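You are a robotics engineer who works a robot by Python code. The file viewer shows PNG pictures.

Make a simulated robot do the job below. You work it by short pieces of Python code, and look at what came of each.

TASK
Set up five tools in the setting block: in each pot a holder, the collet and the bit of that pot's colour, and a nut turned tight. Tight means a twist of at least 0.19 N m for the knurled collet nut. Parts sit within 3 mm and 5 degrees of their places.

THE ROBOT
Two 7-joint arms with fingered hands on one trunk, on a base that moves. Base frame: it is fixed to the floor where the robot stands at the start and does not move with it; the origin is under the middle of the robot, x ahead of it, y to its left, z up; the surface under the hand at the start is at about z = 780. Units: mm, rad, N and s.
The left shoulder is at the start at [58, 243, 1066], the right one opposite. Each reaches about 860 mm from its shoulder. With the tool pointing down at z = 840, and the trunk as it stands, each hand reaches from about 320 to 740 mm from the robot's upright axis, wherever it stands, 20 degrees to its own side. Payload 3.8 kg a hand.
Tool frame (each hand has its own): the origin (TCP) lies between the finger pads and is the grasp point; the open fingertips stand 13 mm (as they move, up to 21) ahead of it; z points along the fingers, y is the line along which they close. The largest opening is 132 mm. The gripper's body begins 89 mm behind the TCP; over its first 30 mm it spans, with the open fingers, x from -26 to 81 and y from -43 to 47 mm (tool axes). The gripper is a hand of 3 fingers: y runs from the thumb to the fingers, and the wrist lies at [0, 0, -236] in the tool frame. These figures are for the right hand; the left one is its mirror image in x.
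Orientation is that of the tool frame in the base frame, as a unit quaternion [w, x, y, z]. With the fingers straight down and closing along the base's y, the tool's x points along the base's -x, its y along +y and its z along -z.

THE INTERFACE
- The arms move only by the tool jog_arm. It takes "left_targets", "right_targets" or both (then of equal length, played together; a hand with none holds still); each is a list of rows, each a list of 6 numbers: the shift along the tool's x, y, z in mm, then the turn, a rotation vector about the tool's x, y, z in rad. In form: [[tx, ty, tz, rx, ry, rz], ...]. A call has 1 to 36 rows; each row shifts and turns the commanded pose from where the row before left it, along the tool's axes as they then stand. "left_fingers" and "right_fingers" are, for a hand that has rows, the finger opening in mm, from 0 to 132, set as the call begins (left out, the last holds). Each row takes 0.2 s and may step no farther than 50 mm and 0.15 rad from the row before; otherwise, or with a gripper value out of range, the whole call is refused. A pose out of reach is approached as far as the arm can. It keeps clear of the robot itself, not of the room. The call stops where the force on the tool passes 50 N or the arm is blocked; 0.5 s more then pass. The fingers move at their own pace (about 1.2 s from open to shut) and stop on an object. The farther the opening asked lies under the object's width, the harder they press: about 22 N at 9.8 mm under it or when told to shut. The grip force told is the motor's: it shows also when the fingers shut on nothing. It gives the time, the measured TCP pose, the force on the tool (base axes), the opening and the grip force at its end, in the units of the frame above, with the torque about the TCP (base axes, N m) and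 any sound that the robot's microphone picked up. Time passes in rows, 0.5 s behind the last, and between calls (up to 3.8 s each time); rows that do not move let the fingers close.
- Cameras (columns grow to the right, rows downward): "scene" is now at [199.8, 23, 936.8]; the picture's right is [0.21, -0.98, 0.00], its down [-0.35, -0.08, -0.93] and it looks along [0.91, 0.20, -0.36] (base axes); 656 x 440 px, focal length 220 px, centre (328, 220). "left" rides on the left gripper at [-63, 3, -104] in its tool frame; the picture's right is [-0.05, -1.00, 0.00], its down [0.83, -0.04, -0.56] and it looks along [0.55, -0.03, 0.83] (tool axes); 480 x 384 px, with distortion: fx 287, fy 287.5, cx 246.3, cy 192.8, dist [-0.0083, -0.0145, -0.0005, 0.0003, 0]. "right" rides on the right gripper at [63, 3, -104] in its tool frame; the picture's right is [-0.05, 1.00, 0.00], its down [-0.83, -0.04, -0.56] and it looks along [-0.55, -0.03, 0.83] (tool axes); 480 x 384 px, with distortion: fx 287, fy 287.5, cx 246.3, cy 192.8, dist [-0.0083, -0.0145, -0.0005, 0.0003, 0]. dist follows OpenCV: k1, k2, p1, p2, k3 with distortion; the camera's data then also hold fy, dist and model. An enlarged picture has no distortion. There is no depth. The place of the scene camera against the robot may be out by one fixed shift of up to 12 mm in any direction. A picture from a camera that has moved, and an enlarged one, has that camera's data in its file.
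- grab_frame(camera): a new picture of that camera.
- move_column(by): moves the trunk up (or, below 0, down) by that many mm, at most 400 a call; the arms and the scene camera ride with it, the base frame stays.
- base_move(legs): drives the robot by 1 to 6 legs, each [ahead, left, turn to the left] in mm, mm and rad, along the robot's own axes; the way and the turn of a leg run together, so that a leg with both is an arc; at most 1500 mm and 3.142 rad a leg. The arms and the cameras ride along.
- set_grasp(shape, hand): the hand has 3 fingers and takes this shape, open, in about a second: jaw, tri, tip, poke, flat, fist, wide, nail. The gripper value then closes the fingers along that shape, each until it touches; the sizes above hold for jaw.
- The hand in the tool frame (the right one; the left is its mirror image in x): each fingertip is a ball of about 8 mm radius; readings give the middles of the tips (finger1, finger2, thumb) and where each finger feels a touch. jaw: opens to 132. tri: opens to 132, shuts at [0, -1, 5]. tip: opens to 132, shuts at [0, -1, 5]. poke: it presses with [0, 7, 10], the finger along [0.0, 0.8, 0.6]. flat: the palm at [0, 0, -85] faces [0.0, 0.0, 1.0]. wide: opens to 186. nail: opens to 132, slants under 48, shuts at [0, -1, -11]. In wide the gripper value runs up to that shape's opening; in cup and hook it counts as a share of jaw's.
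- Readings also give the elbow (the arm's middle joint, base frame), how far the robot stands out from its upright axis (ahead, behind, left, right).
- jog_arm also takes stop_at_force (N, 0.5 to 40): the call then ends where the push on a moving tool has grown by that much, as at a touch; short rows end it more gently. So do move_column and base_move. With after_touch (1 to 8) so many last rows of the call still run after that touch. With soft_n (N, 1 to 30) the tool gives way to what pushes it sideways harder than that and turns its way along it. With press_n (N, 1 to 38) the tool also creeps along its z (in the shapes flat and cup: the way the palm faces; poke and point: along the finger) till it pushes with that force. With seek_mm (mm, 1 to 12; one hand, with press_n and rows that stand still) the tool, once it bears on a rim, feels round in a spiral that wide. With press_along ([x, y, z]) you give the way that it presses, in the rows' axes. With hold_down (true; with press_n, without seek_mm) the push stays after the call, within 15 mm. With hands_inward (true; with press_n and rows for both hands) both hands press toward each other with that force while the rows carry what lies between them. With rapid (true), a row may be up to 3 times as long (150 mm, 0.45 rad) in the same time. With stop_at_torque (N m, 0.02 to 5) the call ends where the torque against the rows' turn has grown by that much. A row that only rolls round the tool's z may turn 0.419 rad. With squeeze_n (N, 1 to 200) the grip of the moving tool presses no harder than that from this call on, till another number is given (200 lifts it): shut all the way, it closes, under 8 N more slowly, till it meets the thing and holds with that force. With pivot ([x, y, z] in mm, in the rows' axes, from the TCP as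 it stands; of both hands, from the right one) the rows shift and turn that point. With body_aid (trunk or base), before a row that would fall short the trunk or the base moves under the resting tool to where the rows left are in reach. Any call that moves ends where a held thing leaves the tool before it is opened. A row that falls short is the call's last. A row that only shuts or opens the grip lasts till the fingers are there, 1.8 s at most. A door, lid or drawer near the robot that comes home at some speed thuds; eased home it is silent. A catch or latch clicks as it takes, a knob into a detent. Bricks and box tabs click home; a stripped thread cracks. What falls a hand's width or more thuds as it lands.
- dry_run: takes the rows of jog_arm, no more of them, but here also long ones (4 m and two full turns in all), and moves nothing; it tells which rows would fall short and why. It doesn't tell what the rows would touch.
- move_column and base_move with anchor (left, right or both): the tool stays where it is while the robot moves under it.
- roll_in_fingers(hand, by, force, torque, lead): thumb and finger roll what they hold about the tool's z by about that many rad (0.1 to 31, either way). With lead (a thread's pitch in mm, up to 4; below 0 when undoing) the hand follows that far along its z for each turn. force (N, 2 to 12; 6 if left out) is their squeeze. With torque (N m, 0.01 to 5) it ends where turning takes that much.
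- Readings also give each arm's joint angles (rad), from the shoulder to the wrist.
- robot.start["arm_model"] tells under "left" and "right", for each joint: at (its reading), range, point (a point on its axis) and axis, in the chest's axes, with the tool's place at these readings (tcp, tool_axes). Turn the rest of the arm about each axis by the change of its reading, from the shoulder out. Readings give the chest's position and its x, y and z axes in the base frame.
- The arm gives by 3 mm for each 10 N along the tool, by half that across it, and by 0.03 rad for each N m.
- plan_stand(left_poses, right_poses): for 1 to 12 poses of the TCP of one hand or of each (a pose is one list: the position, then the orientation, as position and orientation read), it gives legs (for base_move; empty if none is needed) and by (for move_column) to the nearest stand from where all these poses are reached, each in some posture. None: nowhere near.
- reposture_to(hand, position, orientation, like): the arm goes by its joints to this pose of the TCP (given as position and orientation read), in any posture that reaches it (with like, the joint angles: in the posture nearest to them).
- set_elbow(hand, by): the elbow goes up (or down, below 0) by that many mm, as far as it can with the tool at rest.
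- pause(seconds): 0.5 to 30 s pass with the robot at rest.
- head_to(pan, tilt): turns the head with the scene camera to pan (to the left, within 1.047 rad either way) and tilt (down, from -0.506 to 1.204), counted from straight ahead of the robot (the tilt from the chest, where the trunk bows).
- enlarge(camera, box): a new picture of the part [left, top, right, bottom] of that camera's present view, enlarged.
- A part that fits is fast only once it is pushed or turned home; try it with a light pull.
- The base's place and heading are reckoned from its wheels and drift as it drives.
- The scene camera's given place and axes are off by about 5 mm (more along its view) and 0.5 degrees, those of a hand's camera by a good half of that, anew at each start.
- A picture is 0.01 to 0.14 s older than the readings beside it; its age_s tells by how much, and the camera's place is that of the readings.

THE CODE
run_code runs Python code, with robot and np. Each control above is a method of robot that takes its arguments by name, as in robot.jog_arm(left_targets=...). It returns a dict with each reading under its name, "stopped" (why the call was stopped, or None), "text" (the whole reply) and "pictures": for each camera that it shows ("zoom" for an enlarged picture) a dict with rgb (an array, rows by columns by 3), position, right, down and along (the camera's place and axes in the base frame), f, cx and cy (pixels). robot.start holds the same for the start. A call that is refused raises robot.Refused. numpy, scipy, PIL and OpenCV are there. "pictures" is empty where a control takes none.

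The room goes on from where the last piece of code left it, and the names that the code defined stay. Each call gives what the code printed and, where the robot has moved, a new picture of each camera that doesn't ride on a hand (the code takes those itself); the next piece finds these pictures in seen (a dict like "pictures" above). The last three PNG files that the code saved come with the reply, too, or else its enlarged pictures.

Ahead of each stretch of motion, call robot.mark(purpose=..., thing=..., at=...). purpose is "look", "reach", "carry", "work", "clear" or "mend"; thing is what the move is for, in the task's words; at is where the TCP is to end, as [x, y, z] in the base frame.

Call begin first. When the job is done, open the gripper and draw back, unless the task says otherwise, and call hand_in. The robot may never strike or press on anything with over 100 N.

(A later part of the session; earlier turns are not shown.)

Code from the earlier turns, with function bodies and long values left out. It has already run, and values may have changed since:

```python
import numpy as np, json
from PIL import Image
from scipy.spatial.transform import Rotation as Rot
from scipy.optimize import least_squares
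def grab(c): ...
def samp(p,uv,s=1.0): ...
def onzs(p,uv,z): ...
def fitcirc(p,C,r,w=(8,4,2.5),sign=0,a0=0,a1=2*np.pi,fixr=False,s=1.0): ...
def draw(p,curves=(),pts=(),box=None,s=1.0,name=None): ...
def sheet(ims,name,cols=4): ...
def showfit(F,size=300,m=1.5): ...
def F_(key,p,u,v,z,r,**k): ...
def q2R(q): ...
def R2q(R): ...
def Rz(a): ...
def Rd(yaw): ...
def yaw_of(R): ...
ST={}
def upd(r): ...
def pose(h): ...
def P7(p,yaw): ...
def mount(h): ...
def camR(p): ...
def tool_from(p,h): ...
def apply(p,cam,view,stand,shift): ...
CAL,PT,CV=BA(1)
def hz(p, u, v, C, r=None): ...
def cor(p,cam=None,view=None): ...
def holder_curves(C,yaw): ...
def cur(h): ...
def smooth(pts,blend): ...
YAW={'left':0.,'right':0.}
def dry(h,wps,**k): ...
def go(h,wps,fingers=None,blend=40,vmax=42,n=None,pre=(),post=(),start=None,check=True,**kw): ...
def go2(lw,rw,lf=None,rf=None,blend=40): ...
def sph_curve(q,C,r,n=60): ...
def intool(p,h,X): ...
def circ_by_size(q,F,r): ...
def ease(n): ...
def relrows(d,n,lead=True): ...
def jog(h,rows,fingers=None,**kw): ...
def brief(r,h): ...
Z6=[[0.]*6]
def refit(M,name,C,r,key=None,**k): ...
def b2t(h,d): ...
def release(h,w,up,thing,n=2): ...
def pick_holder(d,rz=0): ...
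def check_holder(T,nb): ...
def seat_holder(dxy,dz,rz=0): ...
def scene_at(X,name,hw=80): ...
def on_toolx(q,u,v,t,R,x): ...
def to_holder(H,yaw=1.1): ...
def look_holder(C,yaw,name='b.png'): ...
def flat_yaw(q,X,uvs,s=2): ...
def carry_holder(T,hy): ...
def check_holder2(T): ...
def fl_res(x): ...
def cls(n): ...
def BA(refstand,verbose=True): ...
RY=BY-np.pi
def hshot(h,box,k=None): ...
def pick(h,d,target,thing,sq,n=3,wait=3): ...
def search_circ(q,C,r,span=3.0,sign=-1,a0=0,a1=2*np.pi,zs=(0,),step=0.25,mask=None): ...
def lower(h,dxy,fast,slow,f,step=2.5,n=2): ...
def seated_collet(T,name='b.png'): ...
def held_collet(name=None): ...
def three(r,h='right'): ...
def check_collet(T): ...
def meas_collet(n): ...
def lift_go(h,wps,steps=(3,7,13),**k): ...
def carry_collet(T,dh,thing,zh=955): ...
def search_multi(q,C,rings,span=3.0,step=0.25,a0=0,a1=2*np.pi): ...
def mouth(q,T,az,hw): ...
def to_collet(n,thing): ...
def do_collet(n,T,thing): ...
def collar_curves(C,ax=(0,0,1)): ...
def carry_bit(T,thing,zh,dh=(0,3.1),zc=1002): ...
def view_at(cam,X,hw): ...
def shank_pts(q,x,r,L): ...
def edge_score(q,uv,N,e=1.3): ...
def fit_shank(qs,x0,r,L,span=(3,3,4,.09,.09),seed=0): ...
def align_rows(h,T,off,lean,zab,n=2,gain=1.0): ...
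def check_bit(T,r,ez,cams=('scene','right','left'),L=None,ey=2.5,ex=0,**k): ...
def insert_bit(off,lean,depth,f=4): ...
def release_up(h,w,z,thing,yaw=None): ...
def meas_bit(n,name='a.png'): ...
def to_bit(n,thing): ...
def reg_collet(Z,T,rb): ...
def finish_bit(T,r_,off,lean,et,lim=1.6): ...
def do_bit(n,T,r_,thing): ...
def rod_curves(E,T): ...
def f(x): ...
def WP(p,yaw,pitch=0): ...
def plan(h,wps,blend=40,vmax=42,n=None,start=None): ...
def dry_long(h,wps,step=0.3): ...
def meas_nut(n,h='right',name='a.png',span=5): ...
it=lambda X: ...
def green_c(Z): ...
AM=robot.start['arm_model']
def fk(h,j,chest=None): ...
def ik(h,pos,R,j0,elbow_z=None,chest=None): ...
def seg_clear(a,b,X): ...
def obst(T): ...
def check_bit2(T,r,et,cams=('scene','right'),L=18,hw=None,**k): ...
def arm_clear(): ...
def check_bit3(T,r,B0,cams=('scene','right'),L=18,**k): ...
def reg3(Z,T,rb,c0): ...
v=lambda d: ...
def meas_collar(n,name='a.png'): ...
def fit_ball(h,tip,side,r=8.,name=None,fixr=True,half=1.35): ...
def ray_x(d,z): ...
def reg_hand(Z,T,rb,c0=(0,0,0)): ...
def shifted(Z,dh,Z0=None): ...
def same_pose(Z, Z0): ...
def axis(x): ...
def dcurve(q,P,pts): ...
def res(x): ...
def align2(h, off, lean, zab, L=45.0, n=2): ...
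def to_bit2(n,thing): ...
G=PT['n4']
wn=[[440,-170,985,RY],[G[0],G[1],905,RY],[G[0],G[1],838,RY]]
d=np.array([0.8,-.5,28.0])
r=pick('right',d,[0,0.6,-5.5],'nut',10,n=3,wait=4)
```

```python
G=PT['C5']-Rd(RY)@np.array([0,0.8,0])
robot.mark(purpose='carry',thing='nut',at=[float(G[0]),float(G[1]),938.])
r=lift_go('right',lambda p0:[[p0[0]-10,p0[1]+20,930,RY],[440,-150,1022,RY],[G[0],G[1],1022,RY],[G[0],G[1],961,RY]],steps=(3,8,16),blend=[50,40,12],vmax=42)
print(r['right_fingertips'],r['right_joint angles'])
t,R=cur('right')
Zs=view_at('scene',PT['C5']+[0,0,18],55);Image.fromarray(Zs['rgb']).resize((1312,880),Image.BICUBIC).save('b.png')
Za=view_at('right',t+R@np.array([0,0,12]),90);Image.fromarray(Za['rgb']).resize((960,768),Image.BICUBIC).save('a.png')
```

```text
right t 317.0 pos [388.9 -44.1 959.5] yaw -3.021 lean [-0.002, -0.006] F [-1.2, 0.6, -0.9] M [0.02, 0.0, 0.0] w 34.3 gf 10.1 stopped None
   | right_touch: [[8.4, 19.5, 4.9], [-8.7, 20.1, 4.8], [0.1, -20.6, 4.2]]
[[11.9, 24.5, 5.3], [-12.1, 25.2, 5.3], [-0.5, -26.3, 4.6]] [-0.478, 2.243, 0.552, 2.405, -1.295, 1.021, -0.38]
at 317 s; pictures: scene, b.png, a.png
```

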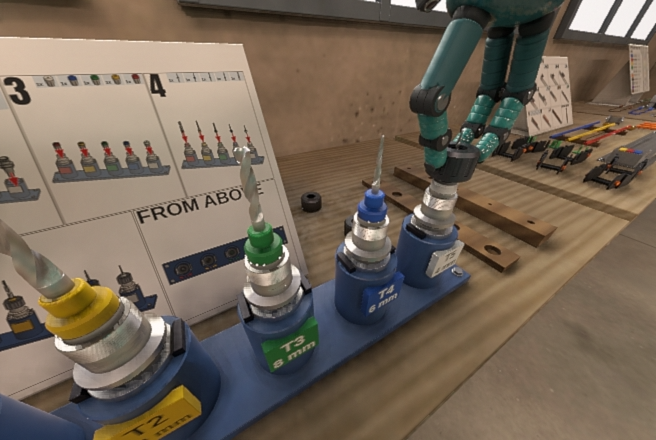

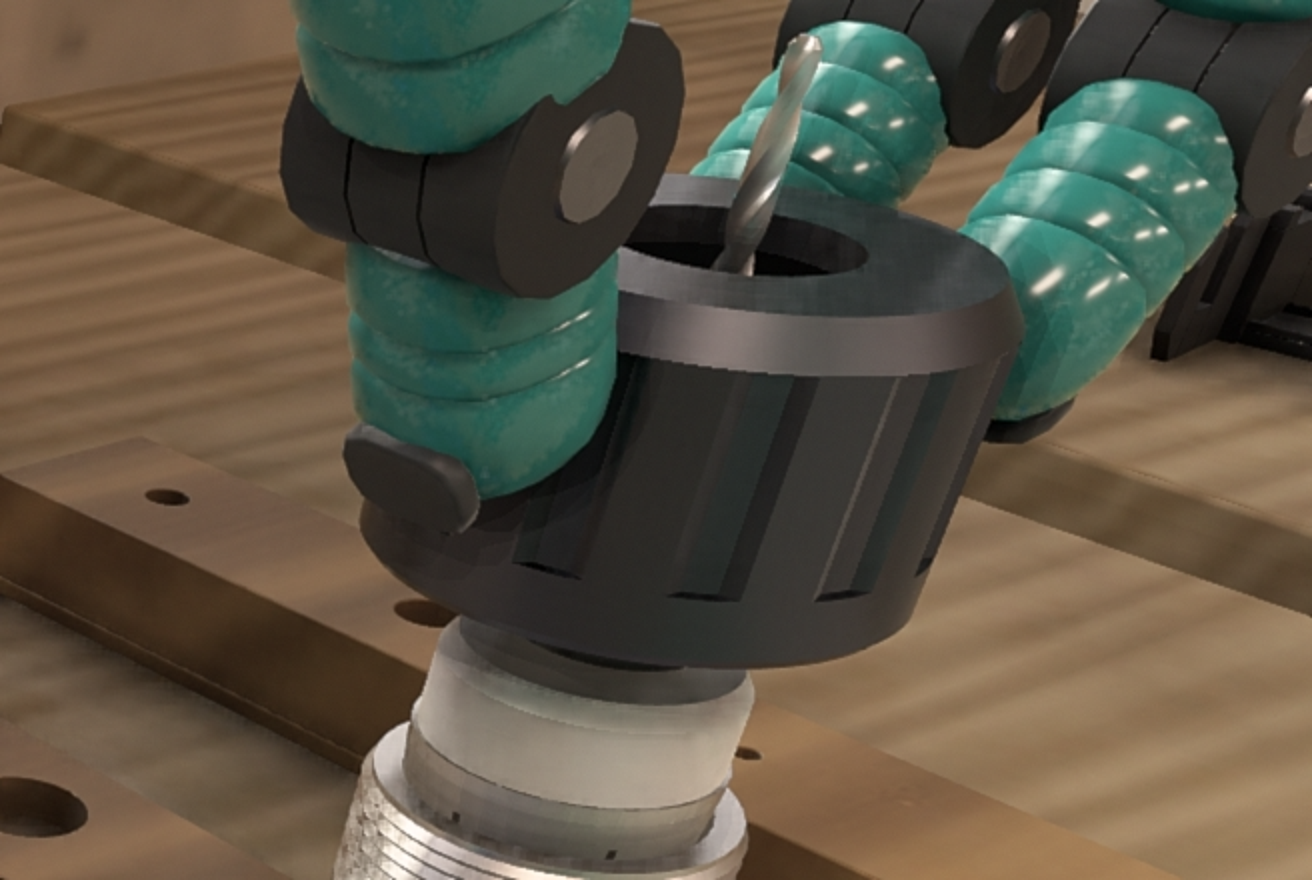

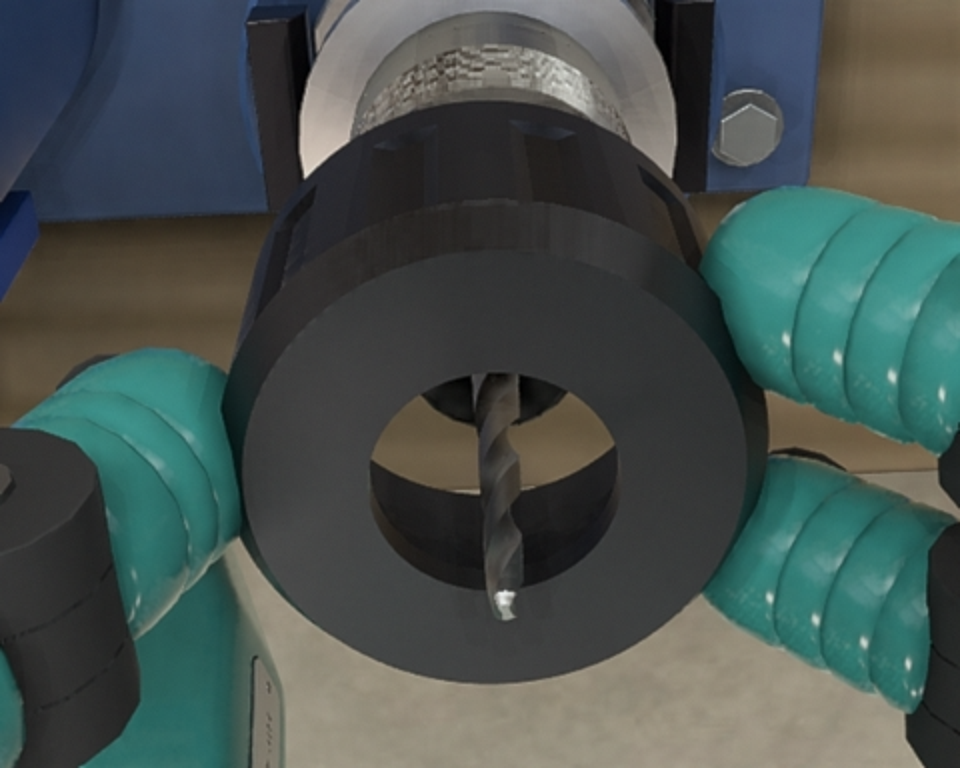

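```python
rows=[[0,.3,5,0,0,0],[0,0,5,0,0,0],[0,0,4,0,0,0]]+[[0,0,2.5,0,0,0]]*7
r=jog('right',rows,stop_at_force=3);print(r['right_fingertips'])
t,R=cur('right')
Zs=view_at('scene',PT['C5']+[0,0,0],55);Image.fromarray(Zs['rgb']).resize((1312,880),Image.BICUBIC).save('b.png')
Za=view_at('right',t+R@np.array([0,0,5]),90);Image.fromarray(Za['rgb']).resize((960,768),Image.BICUBIC).save('a.png')
```

```text
right t 319.6 pos [389.7 -45.6 933.9] yaw -3.019 lean [0.0, -0.004] F [-0.2, -1.4, -1.8] M [-0.05, 0.01, 0.0] w 33.8 gf 10.0 stopped stopped in row 10 (right hand): the force on the tool changed by as much as was asked; the commanded pose now lies on the row's line, as far along as the tool got
   | right_touch: [[8.8, 19.6, 5.3], [-9.4, 19.6, 4.4], [0.2, -20.0, 3.5]]
   | stopped in row 10 (right hand): the force on the tool changed by as much as was asked; the commanded pose now lies on the row's line, as far along as the tool got
[[11.9, 24.5, 5.3], [-12.1, 25.2, 5.3], [-0.5, -26.3, 4.6]]
at 320 s; pictures: scene, b.png, a.png
```

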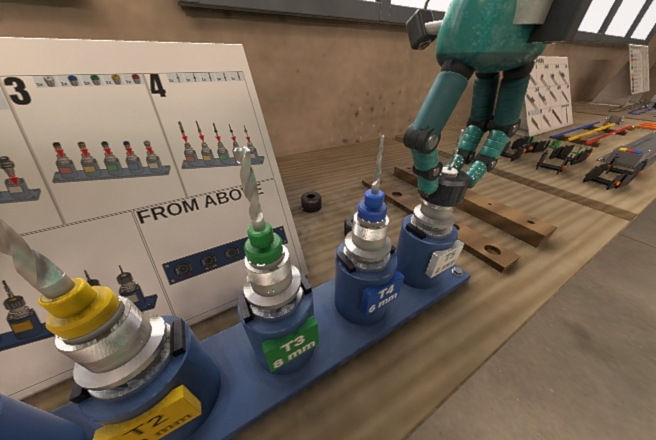

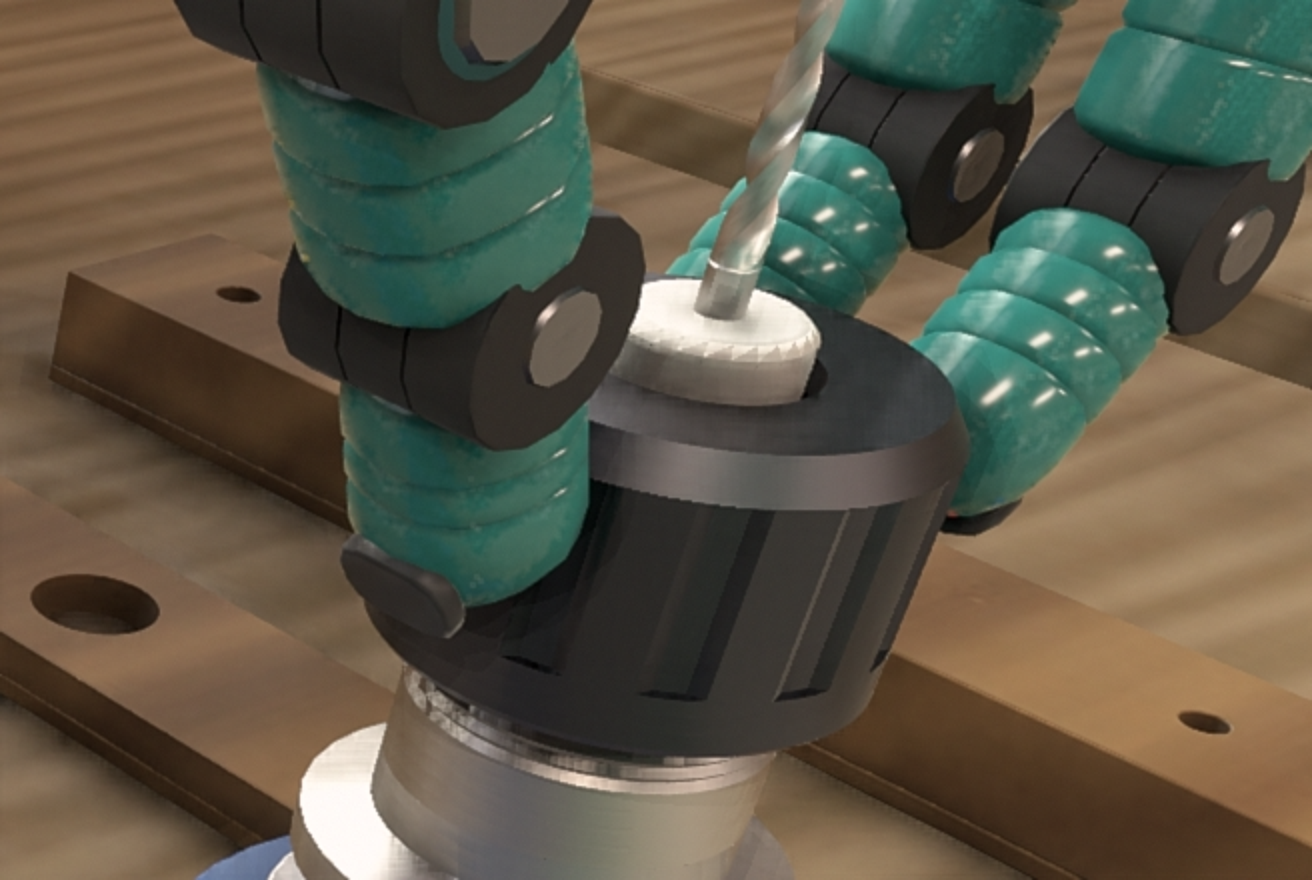

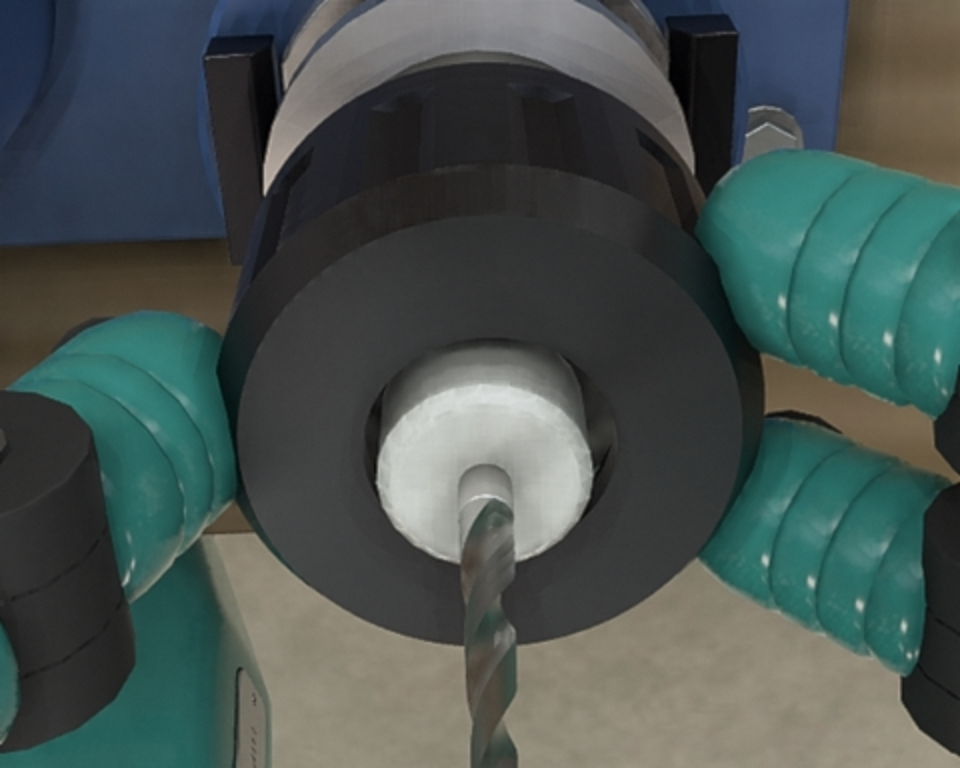

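```python
def nut_z(T,name=None,cam='scene'):
    Z=view_at('scene',PT[T]+[0,0,0],55);return Z
p,_=pose('right');robot.mark(purpose='work',thing='nut',at=[float(p[0]),float(p[1]),929.])
r=upd(robot.roll_in_fingers(hand='right',by=6.3,force=8,torque=0.27,lead=1.5));print(r['text'])
t,R=cur('right')
Zs=view_at('scene',PT['C5']+[0,0,0],55);Image.fromarray(Zs['rgb']).resize((1312,880),Image.BICUBIC).save('b.png')
Za=view_at('right',t+R@np.array([0,0,5]),90);Image.fromarray(Za['rgb']).resize((960,768),Image.BICUBIC).save('a.png')
```

```text
time_s: 338.2
left_position: [314.3, 520.9, 1060.4]
left_orientation: [0.001, 0.748, -0.664, 0.001]
left_contact_force: [-0.1, -0.2, -1.4]
left_mean force: [-0.27, 0.02, 0.09]
left_moment: [0.03, 0.01, -0.01]
left_grip_width: 70.4
left_finger_force: 0.0
left_shape: jaw
left_fingertips: [[-12.0, 42.9, 4.9], [11.6, 43.6, 4.7], [0.0, -44.0, 3.8]]
left_joint angles: [1.517, 1.478, -0.976, 2.121, -1.272, 1.691, 0.85]
left_elbow: [76.9, 697.3, 1251.1]
right_position: [389.2, -46.2, 932.8]
right_orientation: [-0.002, -0.056, 0.998, -0.001]
right_contact_force: [0.6, 0.7, 0.1]
right_mean force: [-0.38, 0.24, 0.45]
right_moment: [-0.01, 0.0, -0.01]
right_grip_width: 43.7
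right_finger_force: 0.1
right_shape: tip
right_fingertips: [[12.7, 30.2, 6.1], [-12.4, 30.4, 5.0], [0.0, -31.2, 3.5]]
right_joint angles: [-0.332, 2.559, 0.192, 2.424, -1.194, 0.62, 2.684]
right_elbow: [303.4, -209.3, 1405.1]
trunk travel left (down, up): [-472.0, 10.0]
robot x, y, heading: [36.2, 148.3, 0.301]
stands out: [446.0, 280.0, 577.0, 495.0]
chest position: [32.5, 149.2, 1174.5]
chest axes: [[0.9396, 0.2927, -0.1772], [-0.2975, 0.9547, 0.0], [0.1691, 0.0527, 0.9842]]
head pan, tilt: [-0.719, 0.62]
fingers rolled: 6.283
strokes: 3
at 338 s; pictures: scene, b.png, a.png
```

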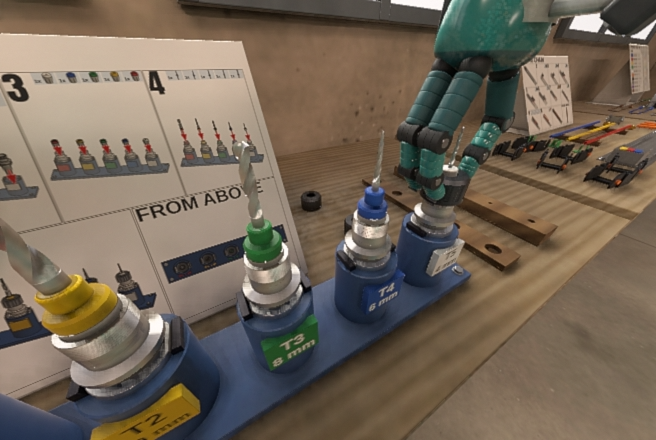

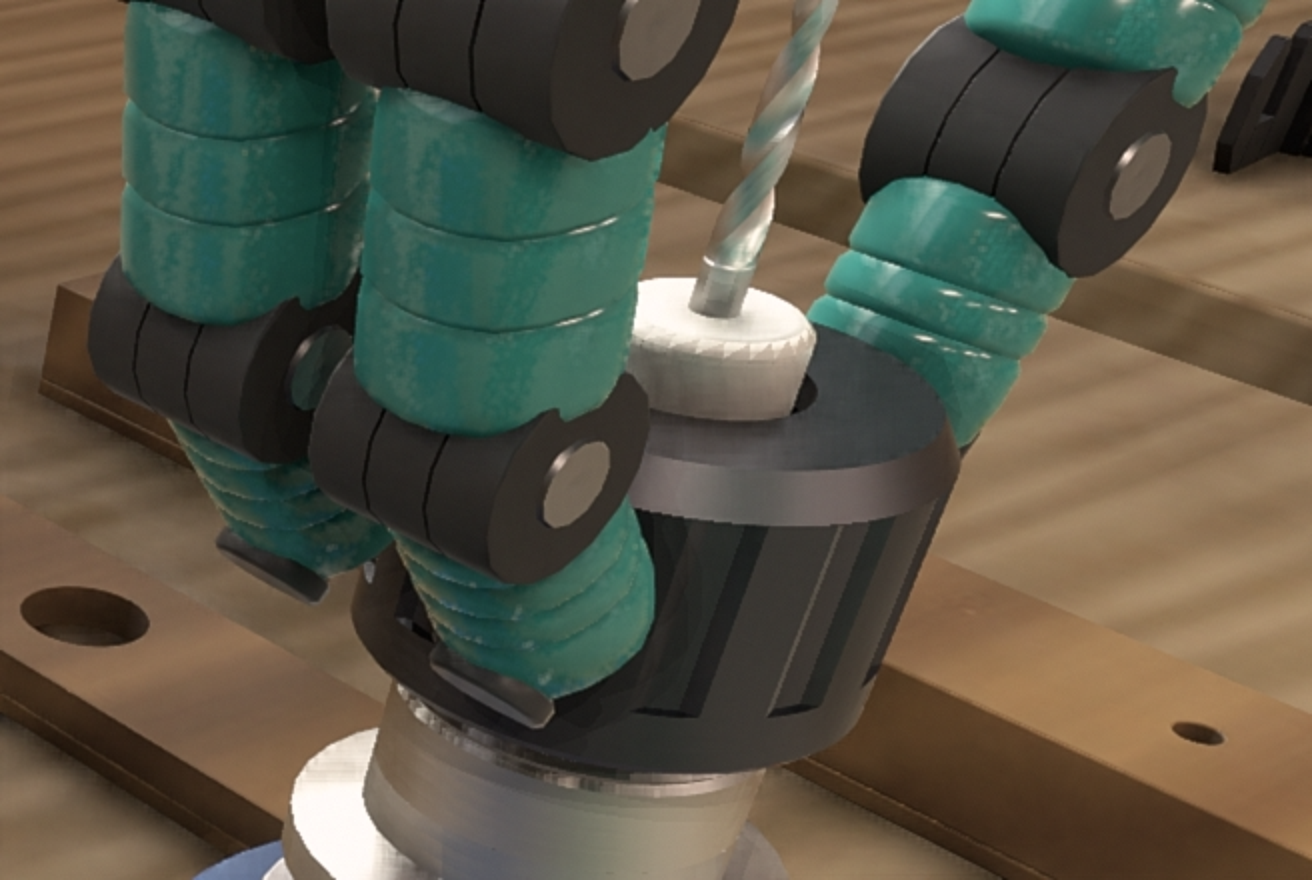

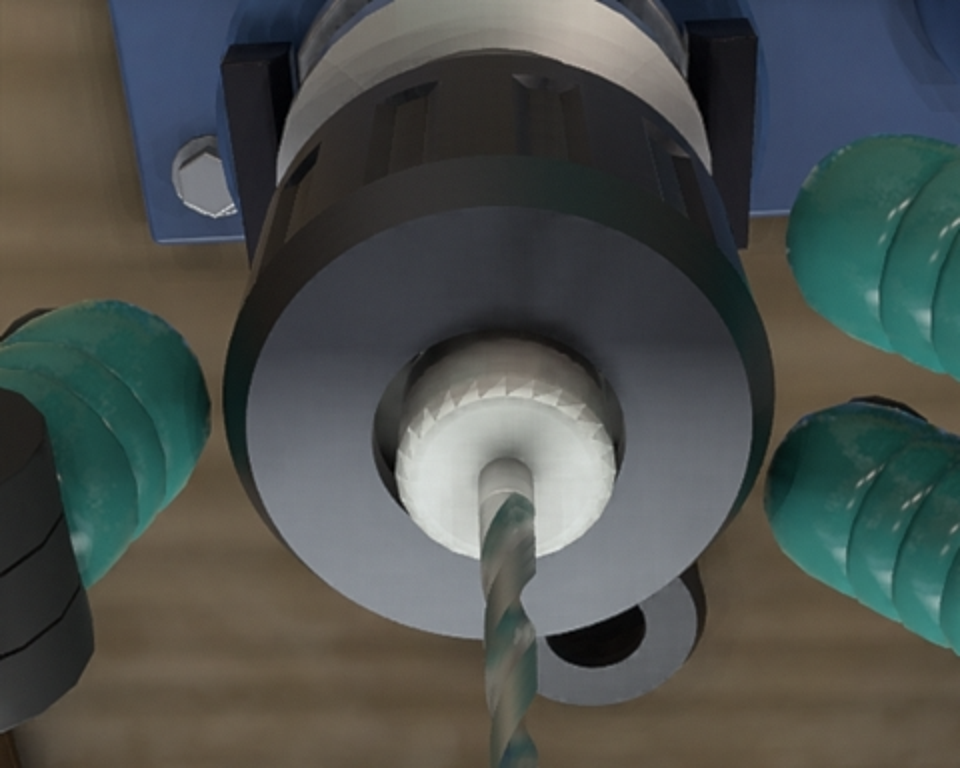

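```python
def tail(r):
    L=r['text'].split('\n');i=[k for k,l in enumerate(L) if l.startswith('head pan')][0];print('   |',' | '.join(L[i+1:]))
r=upd(robot.roll_in_fingers(hand='right',by=22,force=8,torque=0.28,lead=1.5));brief(r,'right');tail(r);print(r['right_joint angles'],r['right_elbow'])
t,R=cur('right')
Zs=view_at('scene',PT['C5']+[0,0,0],55);Image.fromarray(Zs['rgb']).resize((1312,880),Image.BICUBIC).save('b.png')
Za=view_at('right',t+R@np.array([0,0,5]),90);Image.fromarray(Za['rgb']).resize((960,768),Image.BICUBIC).save('a.png')
```

```text
right t 403.4 pos [391.3 -47.1 928.2] yaw 3.106 lean [0.004, -0.016] F [-0.2, 0.2, 0.1] M [-0.01, -0.03, -0.08] w 45.1 gf 0.1 stopped the twist at the wrist rose to the torque asked for
   | fingers rolled: 13.317
   | strokes: 7
   | stopped: the twist at the wrist rose to the torque asked for
   | fingers rolled: 13.317 | strokes: 7 | stopped: the twist at the wrist rose to the torque asked for
[-0.494, 2.368, 0.428, 2.412, -1.367, 0.84, -0.175] [313.8, -254.0, 1362.2]
at 403 s; pictures: scene, b.png, a.png
```

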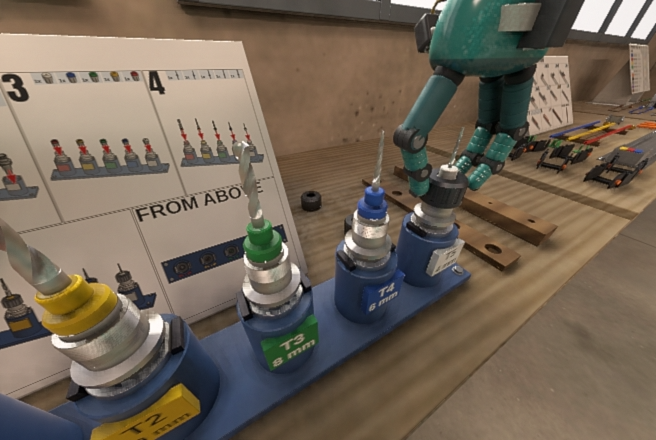

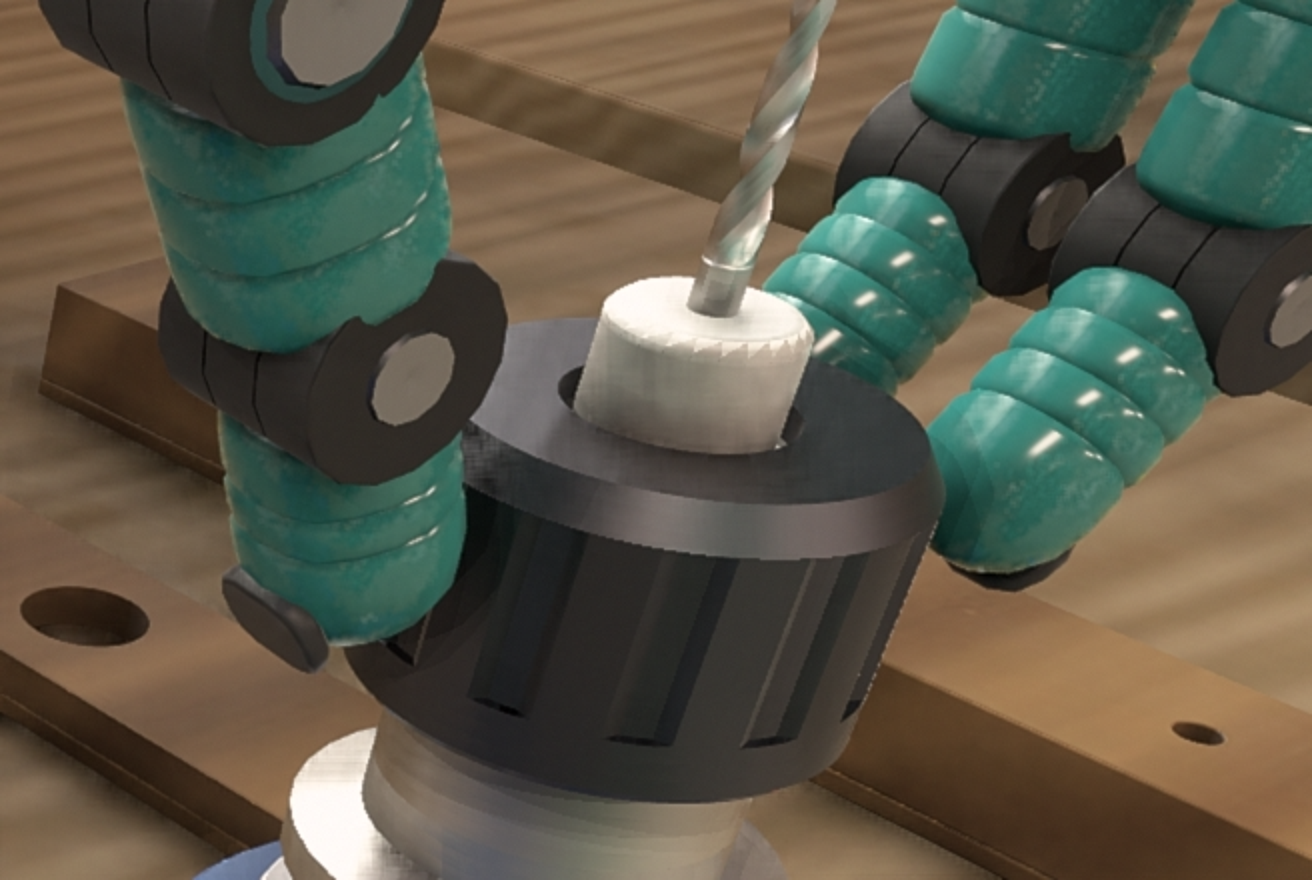

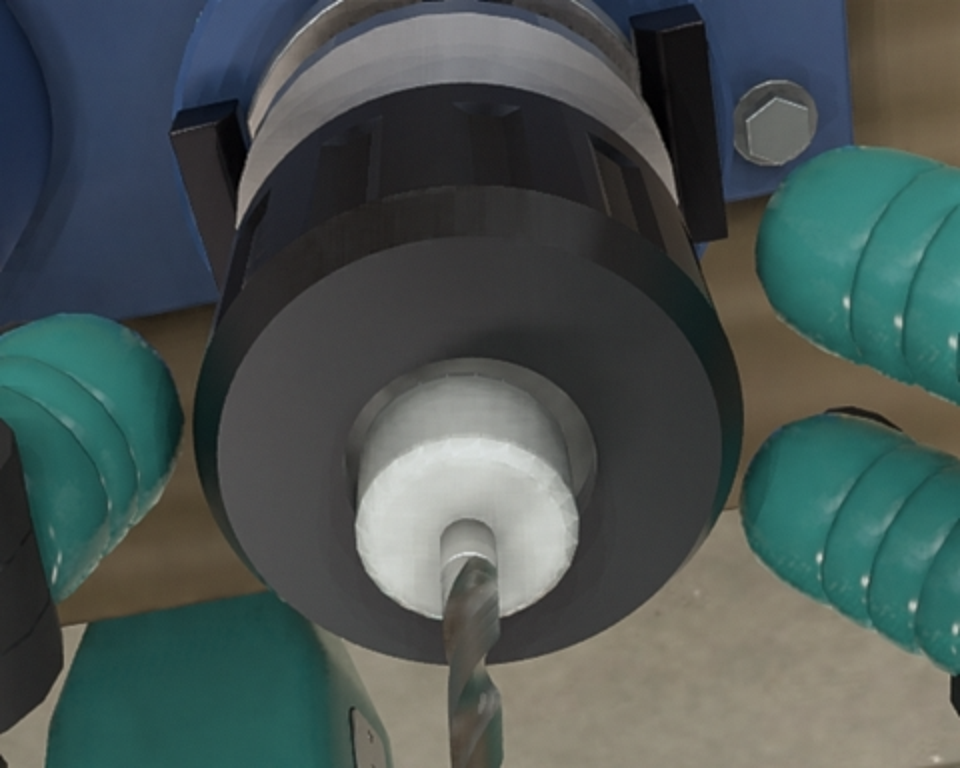

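```python
YAW['right']=3.106-2*np.pi
p,_=pose('right');robot.mark(purpose='work',thing='nut',at=p.tolist())
r=jog('right',[[-1.0,-1.5,0,0,0,0]]+Z6*2,fingers=0,squeeze_n=10);y0=yaw_of(pose('right')[1])
Z1=view_at('scene',PT['C5']+[0,0,-8],40)
r=jog('right',[[0,0,0,0,0,.025]]*10,stop_at_torque=0.23);tail(r);print('turned',y0-yaw_of(pose('right')[1]),r['right_fingertips'])
Z2=view_at('scene',PT['C5']+[0,0,-8],40);Image.fromarray(np.hstack([Z1['rgb'],Z2['rgb']])).save('a.png')
```

```text
right t 404.5 pos [389.1 -44.5 928.9] yaw 3.106 lean [0.004, -0.018] F [-0.3, -1.2, 0.2] M [0.0, 0.02, 0.07] w 36.7 gf 6.6 stopped None
   | right_touch: [[8.1, 21.1, 5.0], [-8.8, 20.4, 5.0], [0.1, -20.1, 2.9]]
right t 407.6 pos [390.8 -44.1 928.2] yaw 2.859 lean [0.005, -0.019] F [2.2, -1.4, -0.4] M [-0.08, 0.01, 0.1] w 35.8 gf 10.2 stopped None
   | right_touch: [[8.7, 18.6, 4.9], [-9.7, 20.7, 4.8], [-0.9, -20.8, 4.3]]
   | 
turned 0.24699801154566092 [[12.3, 25.4, 4.7], [-11.5, 26.0, 4.8], [0.1, -25.8, 4.1]]
at 408 s; pictures: scene, a.png
```

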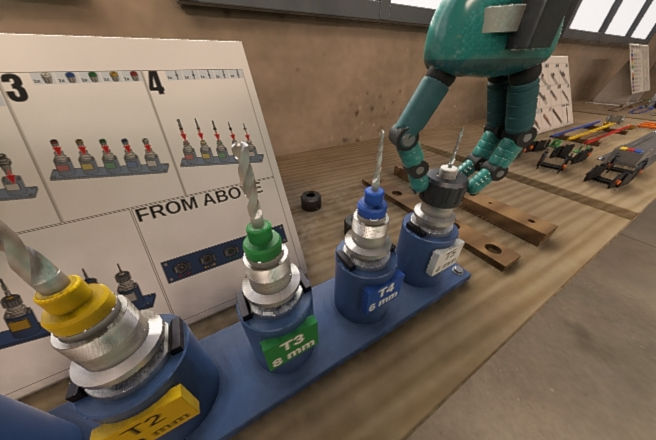

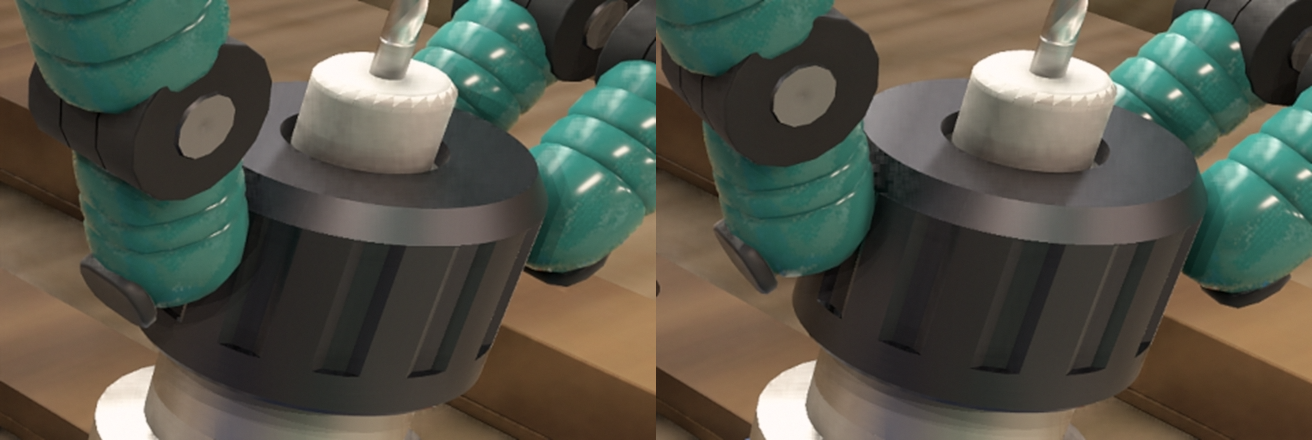

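```python
r=jog('right',Z6*3,fingers=0,squeeze_n=22);y0=yaw_of(pose('right')[1]);M0=r['right_moment'][2]
Z1=view_at('scene',PT['C5']+[0,0,-8],40)
r=jog('right',[[0,0,0,0,0,.03]]*8,stop_at_torque=max(.05,0.26-max(0,M0)));tail(r);print('turned',y0-yaw_of(pose('right')[1]),r['right_fingertips'])
Z2=view_at('scene',PT['C5']+[0,0,-8],40);Image.fromarray(np.hstack([Z1['rgb'],Z2['rgb']])).save('a.png')
```

```text
right t 408.2 pos [390.7 -44.  928. ] yaw 2.855 lean [0.004, -0.017] F [2.4, -1.8, -0.1] M [-0.05, -0.01, 0.11] w 34.8 gf 21.6 stopped None
   | right_touch: [[10.5, 18.8, 5.3], [-8.9, 21.2, 4.9], [-0.7, -18.5, 2.9]]
right t 409.3 pos [391.1 -44.2 928. ] yaw 2.810 lean [0.007, -0.017] F [1.3, -0.5, 0.5] M [-0.03, 0.01, 0.1] w 34.5 gf 21.7 stopped stopped in row 4 (right hand): the torque grew by the amount asked; the commanded pose is now the measured one
   | right_touch: [[8.5, 19.8, 5.5], [-7.9, 21.3, 4.7], [-0.1, -18.8, 2.9]]
   | stopped in row 4 (right hand): the torque grew by the amount asked; the commanded pose is now the measured one
   | stopped in row 4 (right hand): the torque grew by the amount asked; the commanded pose is now the measured one
turned 0.04473522117442741 [[12.4, 23.8, 5.2], [-11.6, 25.2, 5.1], [0.1, -24.6, 2.7]]
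at 409 s; pictures: scene, a.png
```

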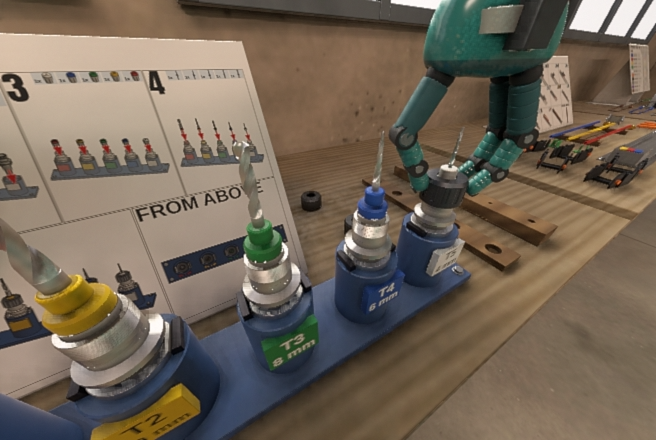

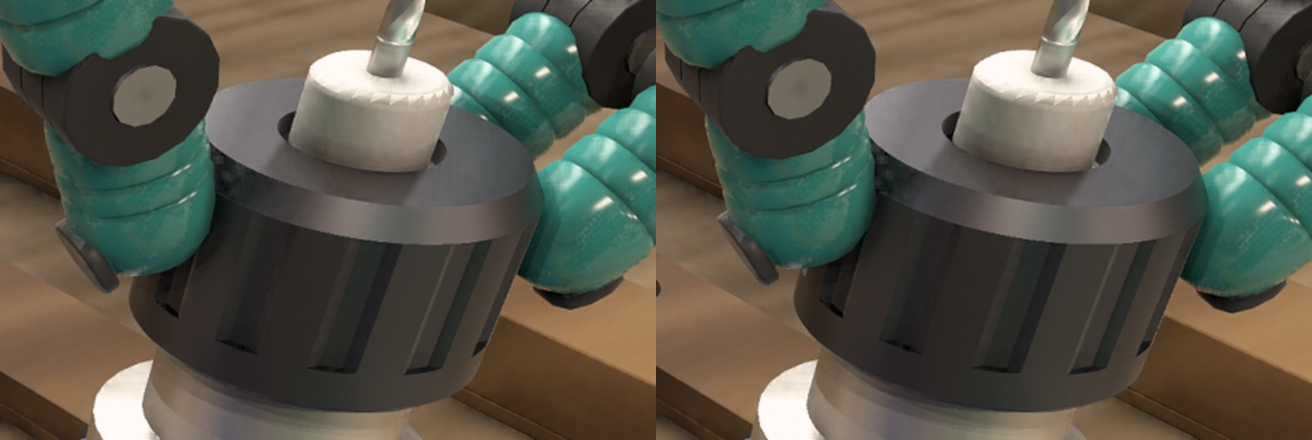

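```python
YAW['right']=yaw_of(pose('right')[1])-2*np.pi;print(YAW)
r=release_up('right',58,1000,'nut',yaw=YAW['right']+.2)
G=PT['n1'];robot.mark(purpose='reach',thing='nut',at=[float(G[0]),float(G[1]),805.])
r=go('right',[[G[0]-15,G[1]-4,990,RY],[G[0],G[1],930,RY],[G[0],G[1],838,RY]],blend=[45,25],vmax=44)
d=meas_nut('n1');print(r['right_joint angles'])
Image.fromarray(grab('right')['rgb']).resize((960,768)).save('b.png');Zn=scene_at(PT['C5']+[0,0,0],'c.png',55)
```

```text
{'left': 1.69, 'right': -3.473293972109195}
right t 411.5 pos [ 389.   -45.1 1001.1] yaw 3.010 lean [0.002, 0.006] F [0.0, 1.2, 0.0] M [-0.01, 0.01, -0.02] w 57.1 gf 0.0 stopped None
NOT RUN: right hand would fall short: row 8 (row 8: joint 1, 2 at its end (1 is at the shoulder); short by 5.0 mm and 0.0 rad; another posture of the arm reaches the last pose; with body_aid the robot looks for a place from which the rows are in reach)
right fingertips at the last pose, as now bent (base frame): [[524.0, -55.0, 832.0], [500.0, -56.0, 831.0], [504.0, 18.0, 833.0]]
Traceback (most recent call last):
  File "code150", line 4, in <module>
    r=go('right',[[G[0]-15,G[1]-4,990,RY],[G[0],G[1],930,RY],[G[0],G[1],838,RY]],blend=[45,25],vmax=44)
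  File "code24", line 13, in go
    if not d.startswith('every row'): print('NOT RUN:',d[:500]); raise RuntimeError('reach')
                                                                 ^^^^^^^^^^^^^^^^^^^^^^^^^^^
RuntimeError: reach
at 412 s; pictures: scene
```

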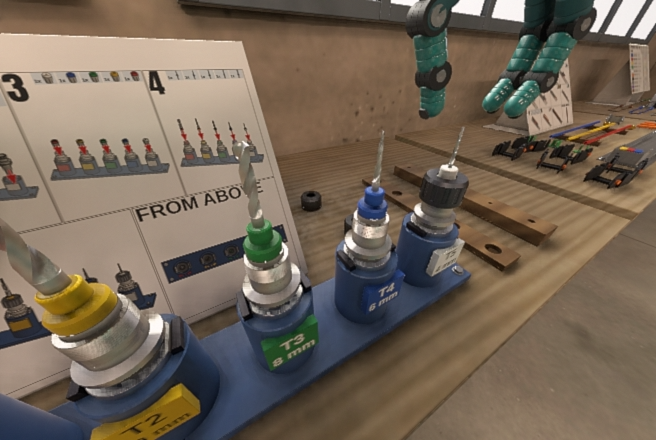

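```python
j0=np.array(ST['right_joint angles']);p0,R0,P0=fk('right',j0);print(j0,P0[3])
def family(h,pos,R,j0,zs):
    j=j0.copy()
    for ez in zs:
        j,e,P=ik(h,np.array(pos,float),R,j,elbow_z=ez);print('  ez',ez,'err %.1f'%e,j.round(2),P[3].round(0))
print('here');family('right',p0,R0,j0,[1380,1330,1280,1230,1180])
print('n1');family('right',[G[0],G[1],805],Rd(RY),j0,[1330,1280,1230,1180,1130,1080])
print('T4 high');family('right',[*PT['C4'][:2],1025],Rd(-1.8),j0,[1380,1330,1280,1230,1180])
print('T4');family('right',[*PT['C4'][:2],930],Rd(-1.8),j0,[1380,1330,1280,1230,1180])
```

```text
[-0.3   2.15  0.56  2.4  -1.19  1.19 -0.17] [ 278.63 -305.54 1338.73]
here
  ez 1380 err 0.0 [-0.07  2.3   0.27  2.42 -1.09  1.03 -0.25] [ 266. -279. 1380.]
  ez 1330 err 0.0 [-0.39  2.12  0.66  2.4  -1.2   1.22 -0.16] [ 281. -310. 1330.]
  ez 1280 err 0.0 [-1.15  2.05  1.44  2.37 -1.31  1.36 -0.11] [ 290. -323. 1293.]
  ez 1230 err 0.0 [-1.15  2.05  1.44  2.37 -1.31  1.36 -0.11] [ 290. -323. 1293.]
  ez 1180 err 0.1 [-1.15  2.05  1.44  2.37 -1.31  1.36 -0.11] [ 290. -323. 1293.]
n1
  ez 1330 err 24.5 [-1.15  2.57  0.75  1.9  -1.38  0.66 -0.52] [ 390. -203. 1283.]
  ez 1280 err 24.5 [-1.15  2.57  0.75  1.9  -1.38  0.66 -0.52] [ 390. -203. 1283.]
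  ez 1230 err 24.5 [-1.15  2.57  0.75  1.9  -1.38  0.66 -0.52] [ 390. -203. 1283.]
  ez 1180 err 24.5 [-1.15  2.57  0.75  1.9  -1.38  0.66 -0.52] [ 390. -203. 1283.]
  ez 1130 err 24.5 [-1.15  2.57  0.75  1.9  -1.38  0.66 -0.52] [ 390. -203. 1283.]
  ez 1080 err 24.5 [-1.15  2.57  0.75  1.9  -1.38  0.66 -0.52] [ 390. -203. 1283.]
T4 high
  ez 1380 err 0.0 [-0.55  2.46  0.95  2.31 -1.04  1.11 -1.46] [ 322. -220. 1380.]
  ez 1330 err 0.0 [-0.94  2.38  1.37  2.3  -1.18  1.3  -1.36] [ 347. -240. 1330.]
  ez 1280 err 0.0 [-1.15  2.37  1.6   2.3  -1.24  1.39 -1.32] [ 357. -246. 1305.]
  ez 1230 err 0.0 [-1.15  2.37  1.6   2.3  -1.24  1.39 -1.32] [ 357. -246. 1305.]
  ez 1180 err 0.0 [-1.15  2.37  1.6   2.3  -1.24  1.39 -1.32] [ 357. -246. 1305.]
T4
  ez 1380 err 0.2 [-0.83  2.57  0.91  2.34 -1.36  0.9  -1.28] [ 365. -189. 1347.]
  ez 1330 err 0.0 [-0.93  2.53  1.02  2.33 -1.41  0.97 -1.26] [ 370. -201. 1330.]
  ez 1280 err 0.0 [-1.15  2.47  1.26  2.33 -1.48  1.11 -1.24] [ 376. -220. 1296.]
  ez 1230 err 0.0 [-1.15  2.47  1.26  2.33 -1.48  1.11 -1.24] [ 376. -220. 1296.]
  ez 1180 err 0.0 [-1.15  2.47  1.26  2.33 -1.48  1.11 -1.24] [ 376. -220. 1296.]
at 412 s; pictures: none, as the robot has not moved
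```

```python
print(np.round(AM['right']['axis'],2),np.round(AM['right']['at'],2))
def all_ik(h,pos,R,n=60,seed=0,chest=None):
    lo,hi=np.array(AM[h]['range']).T;rng=np.random.default_rng(seed);S=[]
    for k in range(n):
        j0=lo+(hi-lo)*rng.uniform(.1,.9,7)
        def f(j):
            p,Rm,P=fk(h,j,chest);return np.r_[p-pos,300*Rot.from_matrix(Rm@R.T).as_rotvec(),(j-j0)*.05]
        so=least_squares(f,j0,bounds=(lo,hi),max_nfev=40)
        if np.linalg.norm(so.fun[:6])<1: S.append((so.x,fk(h,so.x,chest)[2][3],np.minimum(so.x-lo,hi-so.x)[:6].min()))
    return sorted(S,key=lambda s:s[1][2])
def show(S,m=9):
    for i in np.unique(np.linspace(0,len(S)-1,m).astype(int)) if S else []: print('   ',S[i][0].round(2),S[i][1].round(0),'margin %.2f'%S[i][2])
for nm,pos,yw in(('here',p0,-3.27),('n1',[506,-17,805],RY),('n1 high',[500,-20,1000],RY),('T4 high',[379,49,1025],-2),('T4',[379,49,930],-2),('n2',[619,25,805],RY),('T3 high',[368,144,1030],-2),('T3',[368,144,930],-2)):
    S=all_ik('right',np.array(pos,float),Rd(yw),n=50);print(nm,len(S));show(S,7)
```

```text
[[ 0.   -0.96  0.3 ]
 [ 0.77 -0.19 -0.61]
 [ 0.61 -0.07  0.79]
 [-0.7  -0.52  0.49]
 [-0.47  0.85  0.24]
 [-0.84 -0.34 -0.42]
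 [ 0.45  0.   -0.89]] [ 2.45  0.61 -0.83  1.73 -0.98  2.01 -2.79]
here 34
    [ 0.68  1.33 -0.11  2.46 -1.4   1.95  0.06] [ 341. -317. 1123.] margin 0.05
    [ 0.96  1.68 -0.55  2.48 -1.32  1.57 -0.02] [ 316. -335. 1232.] margin 0.03
    [ 2.43 -0.38  2.22  2.5   1.37  1.36 -2.68] [ 267.  222. 1295.] margin 0.02
    [ 2.29  1.77 -2.06  2.5  -1.35  1.3  -0.09] [ 299. -321. 1310.] margin 0.01
    [-0.22  2.2   0.46  2.4  -1.15  1.14 -0.2 ] [ 276. -298. 1352.] margin 0.11
    [ 2.65 -0.19  2.47  2.49  1.29  1.08 -2.61] [ 259.  189. 1371.] margin 0.03
    [ 0.01  2.57  0.07  2.42  2.26 -0.79  2.69] [ 247. -220. 1434.] margin 0.00
n1 39
    [ 0.47  0.67 -0.17  1.94  0.78 -2.01  2.3 ] [ 305. -211.  935.] margin 0.00
    [ 0.71  1.13 -0.71  1.96 -1.96  1.55 -0.54] [ 358. -277. 1058.] margin 0.45
    [ 0.83  1.21 -0.89  1.96  1.25 -1.44  2.64] [ 371. -279. 1091.] margin 0.55
    [ 1.89 -0.36  2.32  1.96 -1.32 -1.2   0.46] [ 333.  198. 1156.] margin 0.04
    [ 1.93 -0.33  2.38  1.96  1.8   1.15 -2.7 ] [ 339.  196. 1169.] margin 0.07
    [ 1.37  1.33 -1.62  1.97 -1.73  1.07 -0.4 ] [ 405. -257. 1189.] margin 0.54
    [ 2.02  1.08 -2.52  1.95 -1.45  0.54 -0.39] [ 436. -159. 1295.] margin 0.04
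n1 high 42
    [ 0.91  1.18 -0.34  2.07  1.53 -2.01  2.71] [ 387. -267. 1112.] margin 0.00
    [ 0.99  1.29 -0.48  2.07 -1.54  1.88 -0.43] [ 383. -280. 1145.] margin 0.13
    [ 2.03 -0.4   1.84  2.1   1.5   1.68 -2.69] [ 315.  213. 1203.] margin 0.00
    [ 1.44  1.52 -1.12  2.09  1.75 -1.54  2.67] [ 370. -289. 1242.] margin 0.42
    [ 1.69  1.55 -1.43  2.1  -1.35  1.43 -0.49] [ 365. -285. 1272.] margin 0.42
    [ 2.13  1.53 -1.96  2.09  1.86 -1.26  2.61] [ 358. -270. 1320.] margin 0.42
    [-0.45  2.56  0.44  1.97 -0.86  0.94 -0.82] [ 320. -198. 1396.] margin 0.00
T4 high 31
    [ 1.15  1.07 -0.49  2.42 -1.36  2.01 -0.86] [ 425. -216. 1130.] margin 0.00
    [ 1.29  1.22 -0.68  2.42  1.81 -1.82  2.24] [ 418. -237. 1182.] margin 0.09
    [ 1.47  1.33 -0.92  2.43  1.84 -1.65  2.19] [ 408. -247. 1229.] margin 0.08
    [ 2.01  1.43 -1.56  2.44  1.9  -1.35  2.1 ] [ 381. -245. 1316.] margin 0.07
    [-0.71  2.41  1.12  2.3   2.04 -1.19  1.93] [ 334. -230. 1359.] margin 0.15
    [ 2.45  1.37 -2.09  2.44  1.96 -1.12  2.01] [ 355. -225. 1380.] margin 0.08
    [-0.33  2.57  0.7   2.32 -0.91  0.97 -1.37] [ 299. -195. 1415.] margin 0.00
T4 32
    [ 0.85  0.96 -0.53  2.44  1.41 -2.01  2.15] [ 392. -224. 1045.] margin 0.00
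    [ 0.98  1.1  -0.7   2.45 -1.68  1.82 -0.96] [ 402. -241. 1095.] margin 0.06
    [ 1.08  1.18 -0.84  2.46  1.49 -1.7   2.19] [ 407. -247. 1129.] margin 0.06
    [ 1.36  1.29 -1.17  2.47 -1.61  1.48 -0.93] [ 411. -247. 1193.] margin 0.05
    [ 1.84  1.33 -1.74  2.47  1.56 -1.18  2.22] [ 409. -227. 1279.] margin 0.04
    [-0.84  2.56  0.93  2.34 -1.37  0.91 -1.08] [ 366. -191. 1344.] margin 0.01
    [ 2.48  1.03 -2.53  2.45 -1.45  0.63 -0.96] [ 382. -131. 1405.] margin 0.04
n2 44
    [ 0.79  0.55 -0.2   1.42  0.66 -1.91  2.09] [ 377. -133.  965.] margin 0.10
    [ 1.4  -0.32  1.51  1.45  2.04  1.61 -2.19] [ 345.  146. 1044.] margin 0.08
    [ 1.03  0.94 -0.88  1.44 -1.91  1.51 -0.76] [ 418. -195. 1070.] margin 0.50
    [ 1.2   1.03 -1.18  1.44 -1.74  1.34 -0.72] [ 432. -197. 1114.] margin 0.67
    [ 1.77 -0.23  2.15  1.44 -1.47 -1.25  0.84] [ 372.  162. 1139.] margin 0.17
    [ 1.48  1.06 -1.65  1.45  1.65 -1.1   2.44] [ 447. -180. 1175.] margin 0.91
    [ 1.92  0.87 -2.45  1.43 -0.88  0.67 -0.92] [ 458.  -97. 1262.] margin 0.12
T3 high 25
    [ 1.38  0.79 -0.72  2.26  1.7  -2.    2.46] [ 461. -110. 1139.] margin 0.01
    [ 1.58  0.95 -0.96  2.27 -1.37  1.75 -0.72] [ 460. -135. 1207.] margin 0.24
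    [ 1.73  1.02 -1.14  2.28  1.82 -1.6   2.38] [ 453. -143. 1250.] margin 0.24
    [ 1.97  1.08 -1.42  2.28 -1.25  1.4  -0.82] [ 435. -144. 1309.] margin 0.23
    [ 2.14  1.08 -1.62  2.28  1.94 -1.27  2.27] [ 420. -140. 1345.] margin 0.23
    [ 2.24  1.07 -1.74  2.28 -1.16  1.19 -0.9 ] [ 409. -135. 1367.] margin 0.23
    [ 2.9   0.67 -2.55  2.26  2.67 -0.61  1.59] [ 278.  -27. 1495.] margin 0.02
T3 29
    [ 1.09  0.7  -0.78  2.29  1.35 -2.01  2.34] [ 432. -123. 1046.] margin 0.00
    [ 1.15  0.75 -0.84  2.29  1.38 -1.93  2.36] [ 439. -129. 1066.] margin 0.07
    [ 1.33  0.88 -1.05  2.3   1.46 -1.71  2.39] [ 454. -140. 1128.] margin 0.21
    [ 1.52  0.95 -1.26  2.31  1.52 -1.52  2.41] [ 459. -141. 1182.] margin 0.21
    [ 1.7   0.98 -1.46  2.31 -1.58  1.36 -0.73] [ 458. -134. 1229.] margin 0.20
    [ 1.89  0.98 -1.68  2.31 -1.53  1.19 -0.73] [ 451. -121. 1277.] margin 0.20
    [ 2.46  0.73 -2.33  2.29  1.9  -0.59  2.27] [ 387.  -30. 1409.] margin 0.22
at 412 s; pictures: none, as the robot has not moved
```

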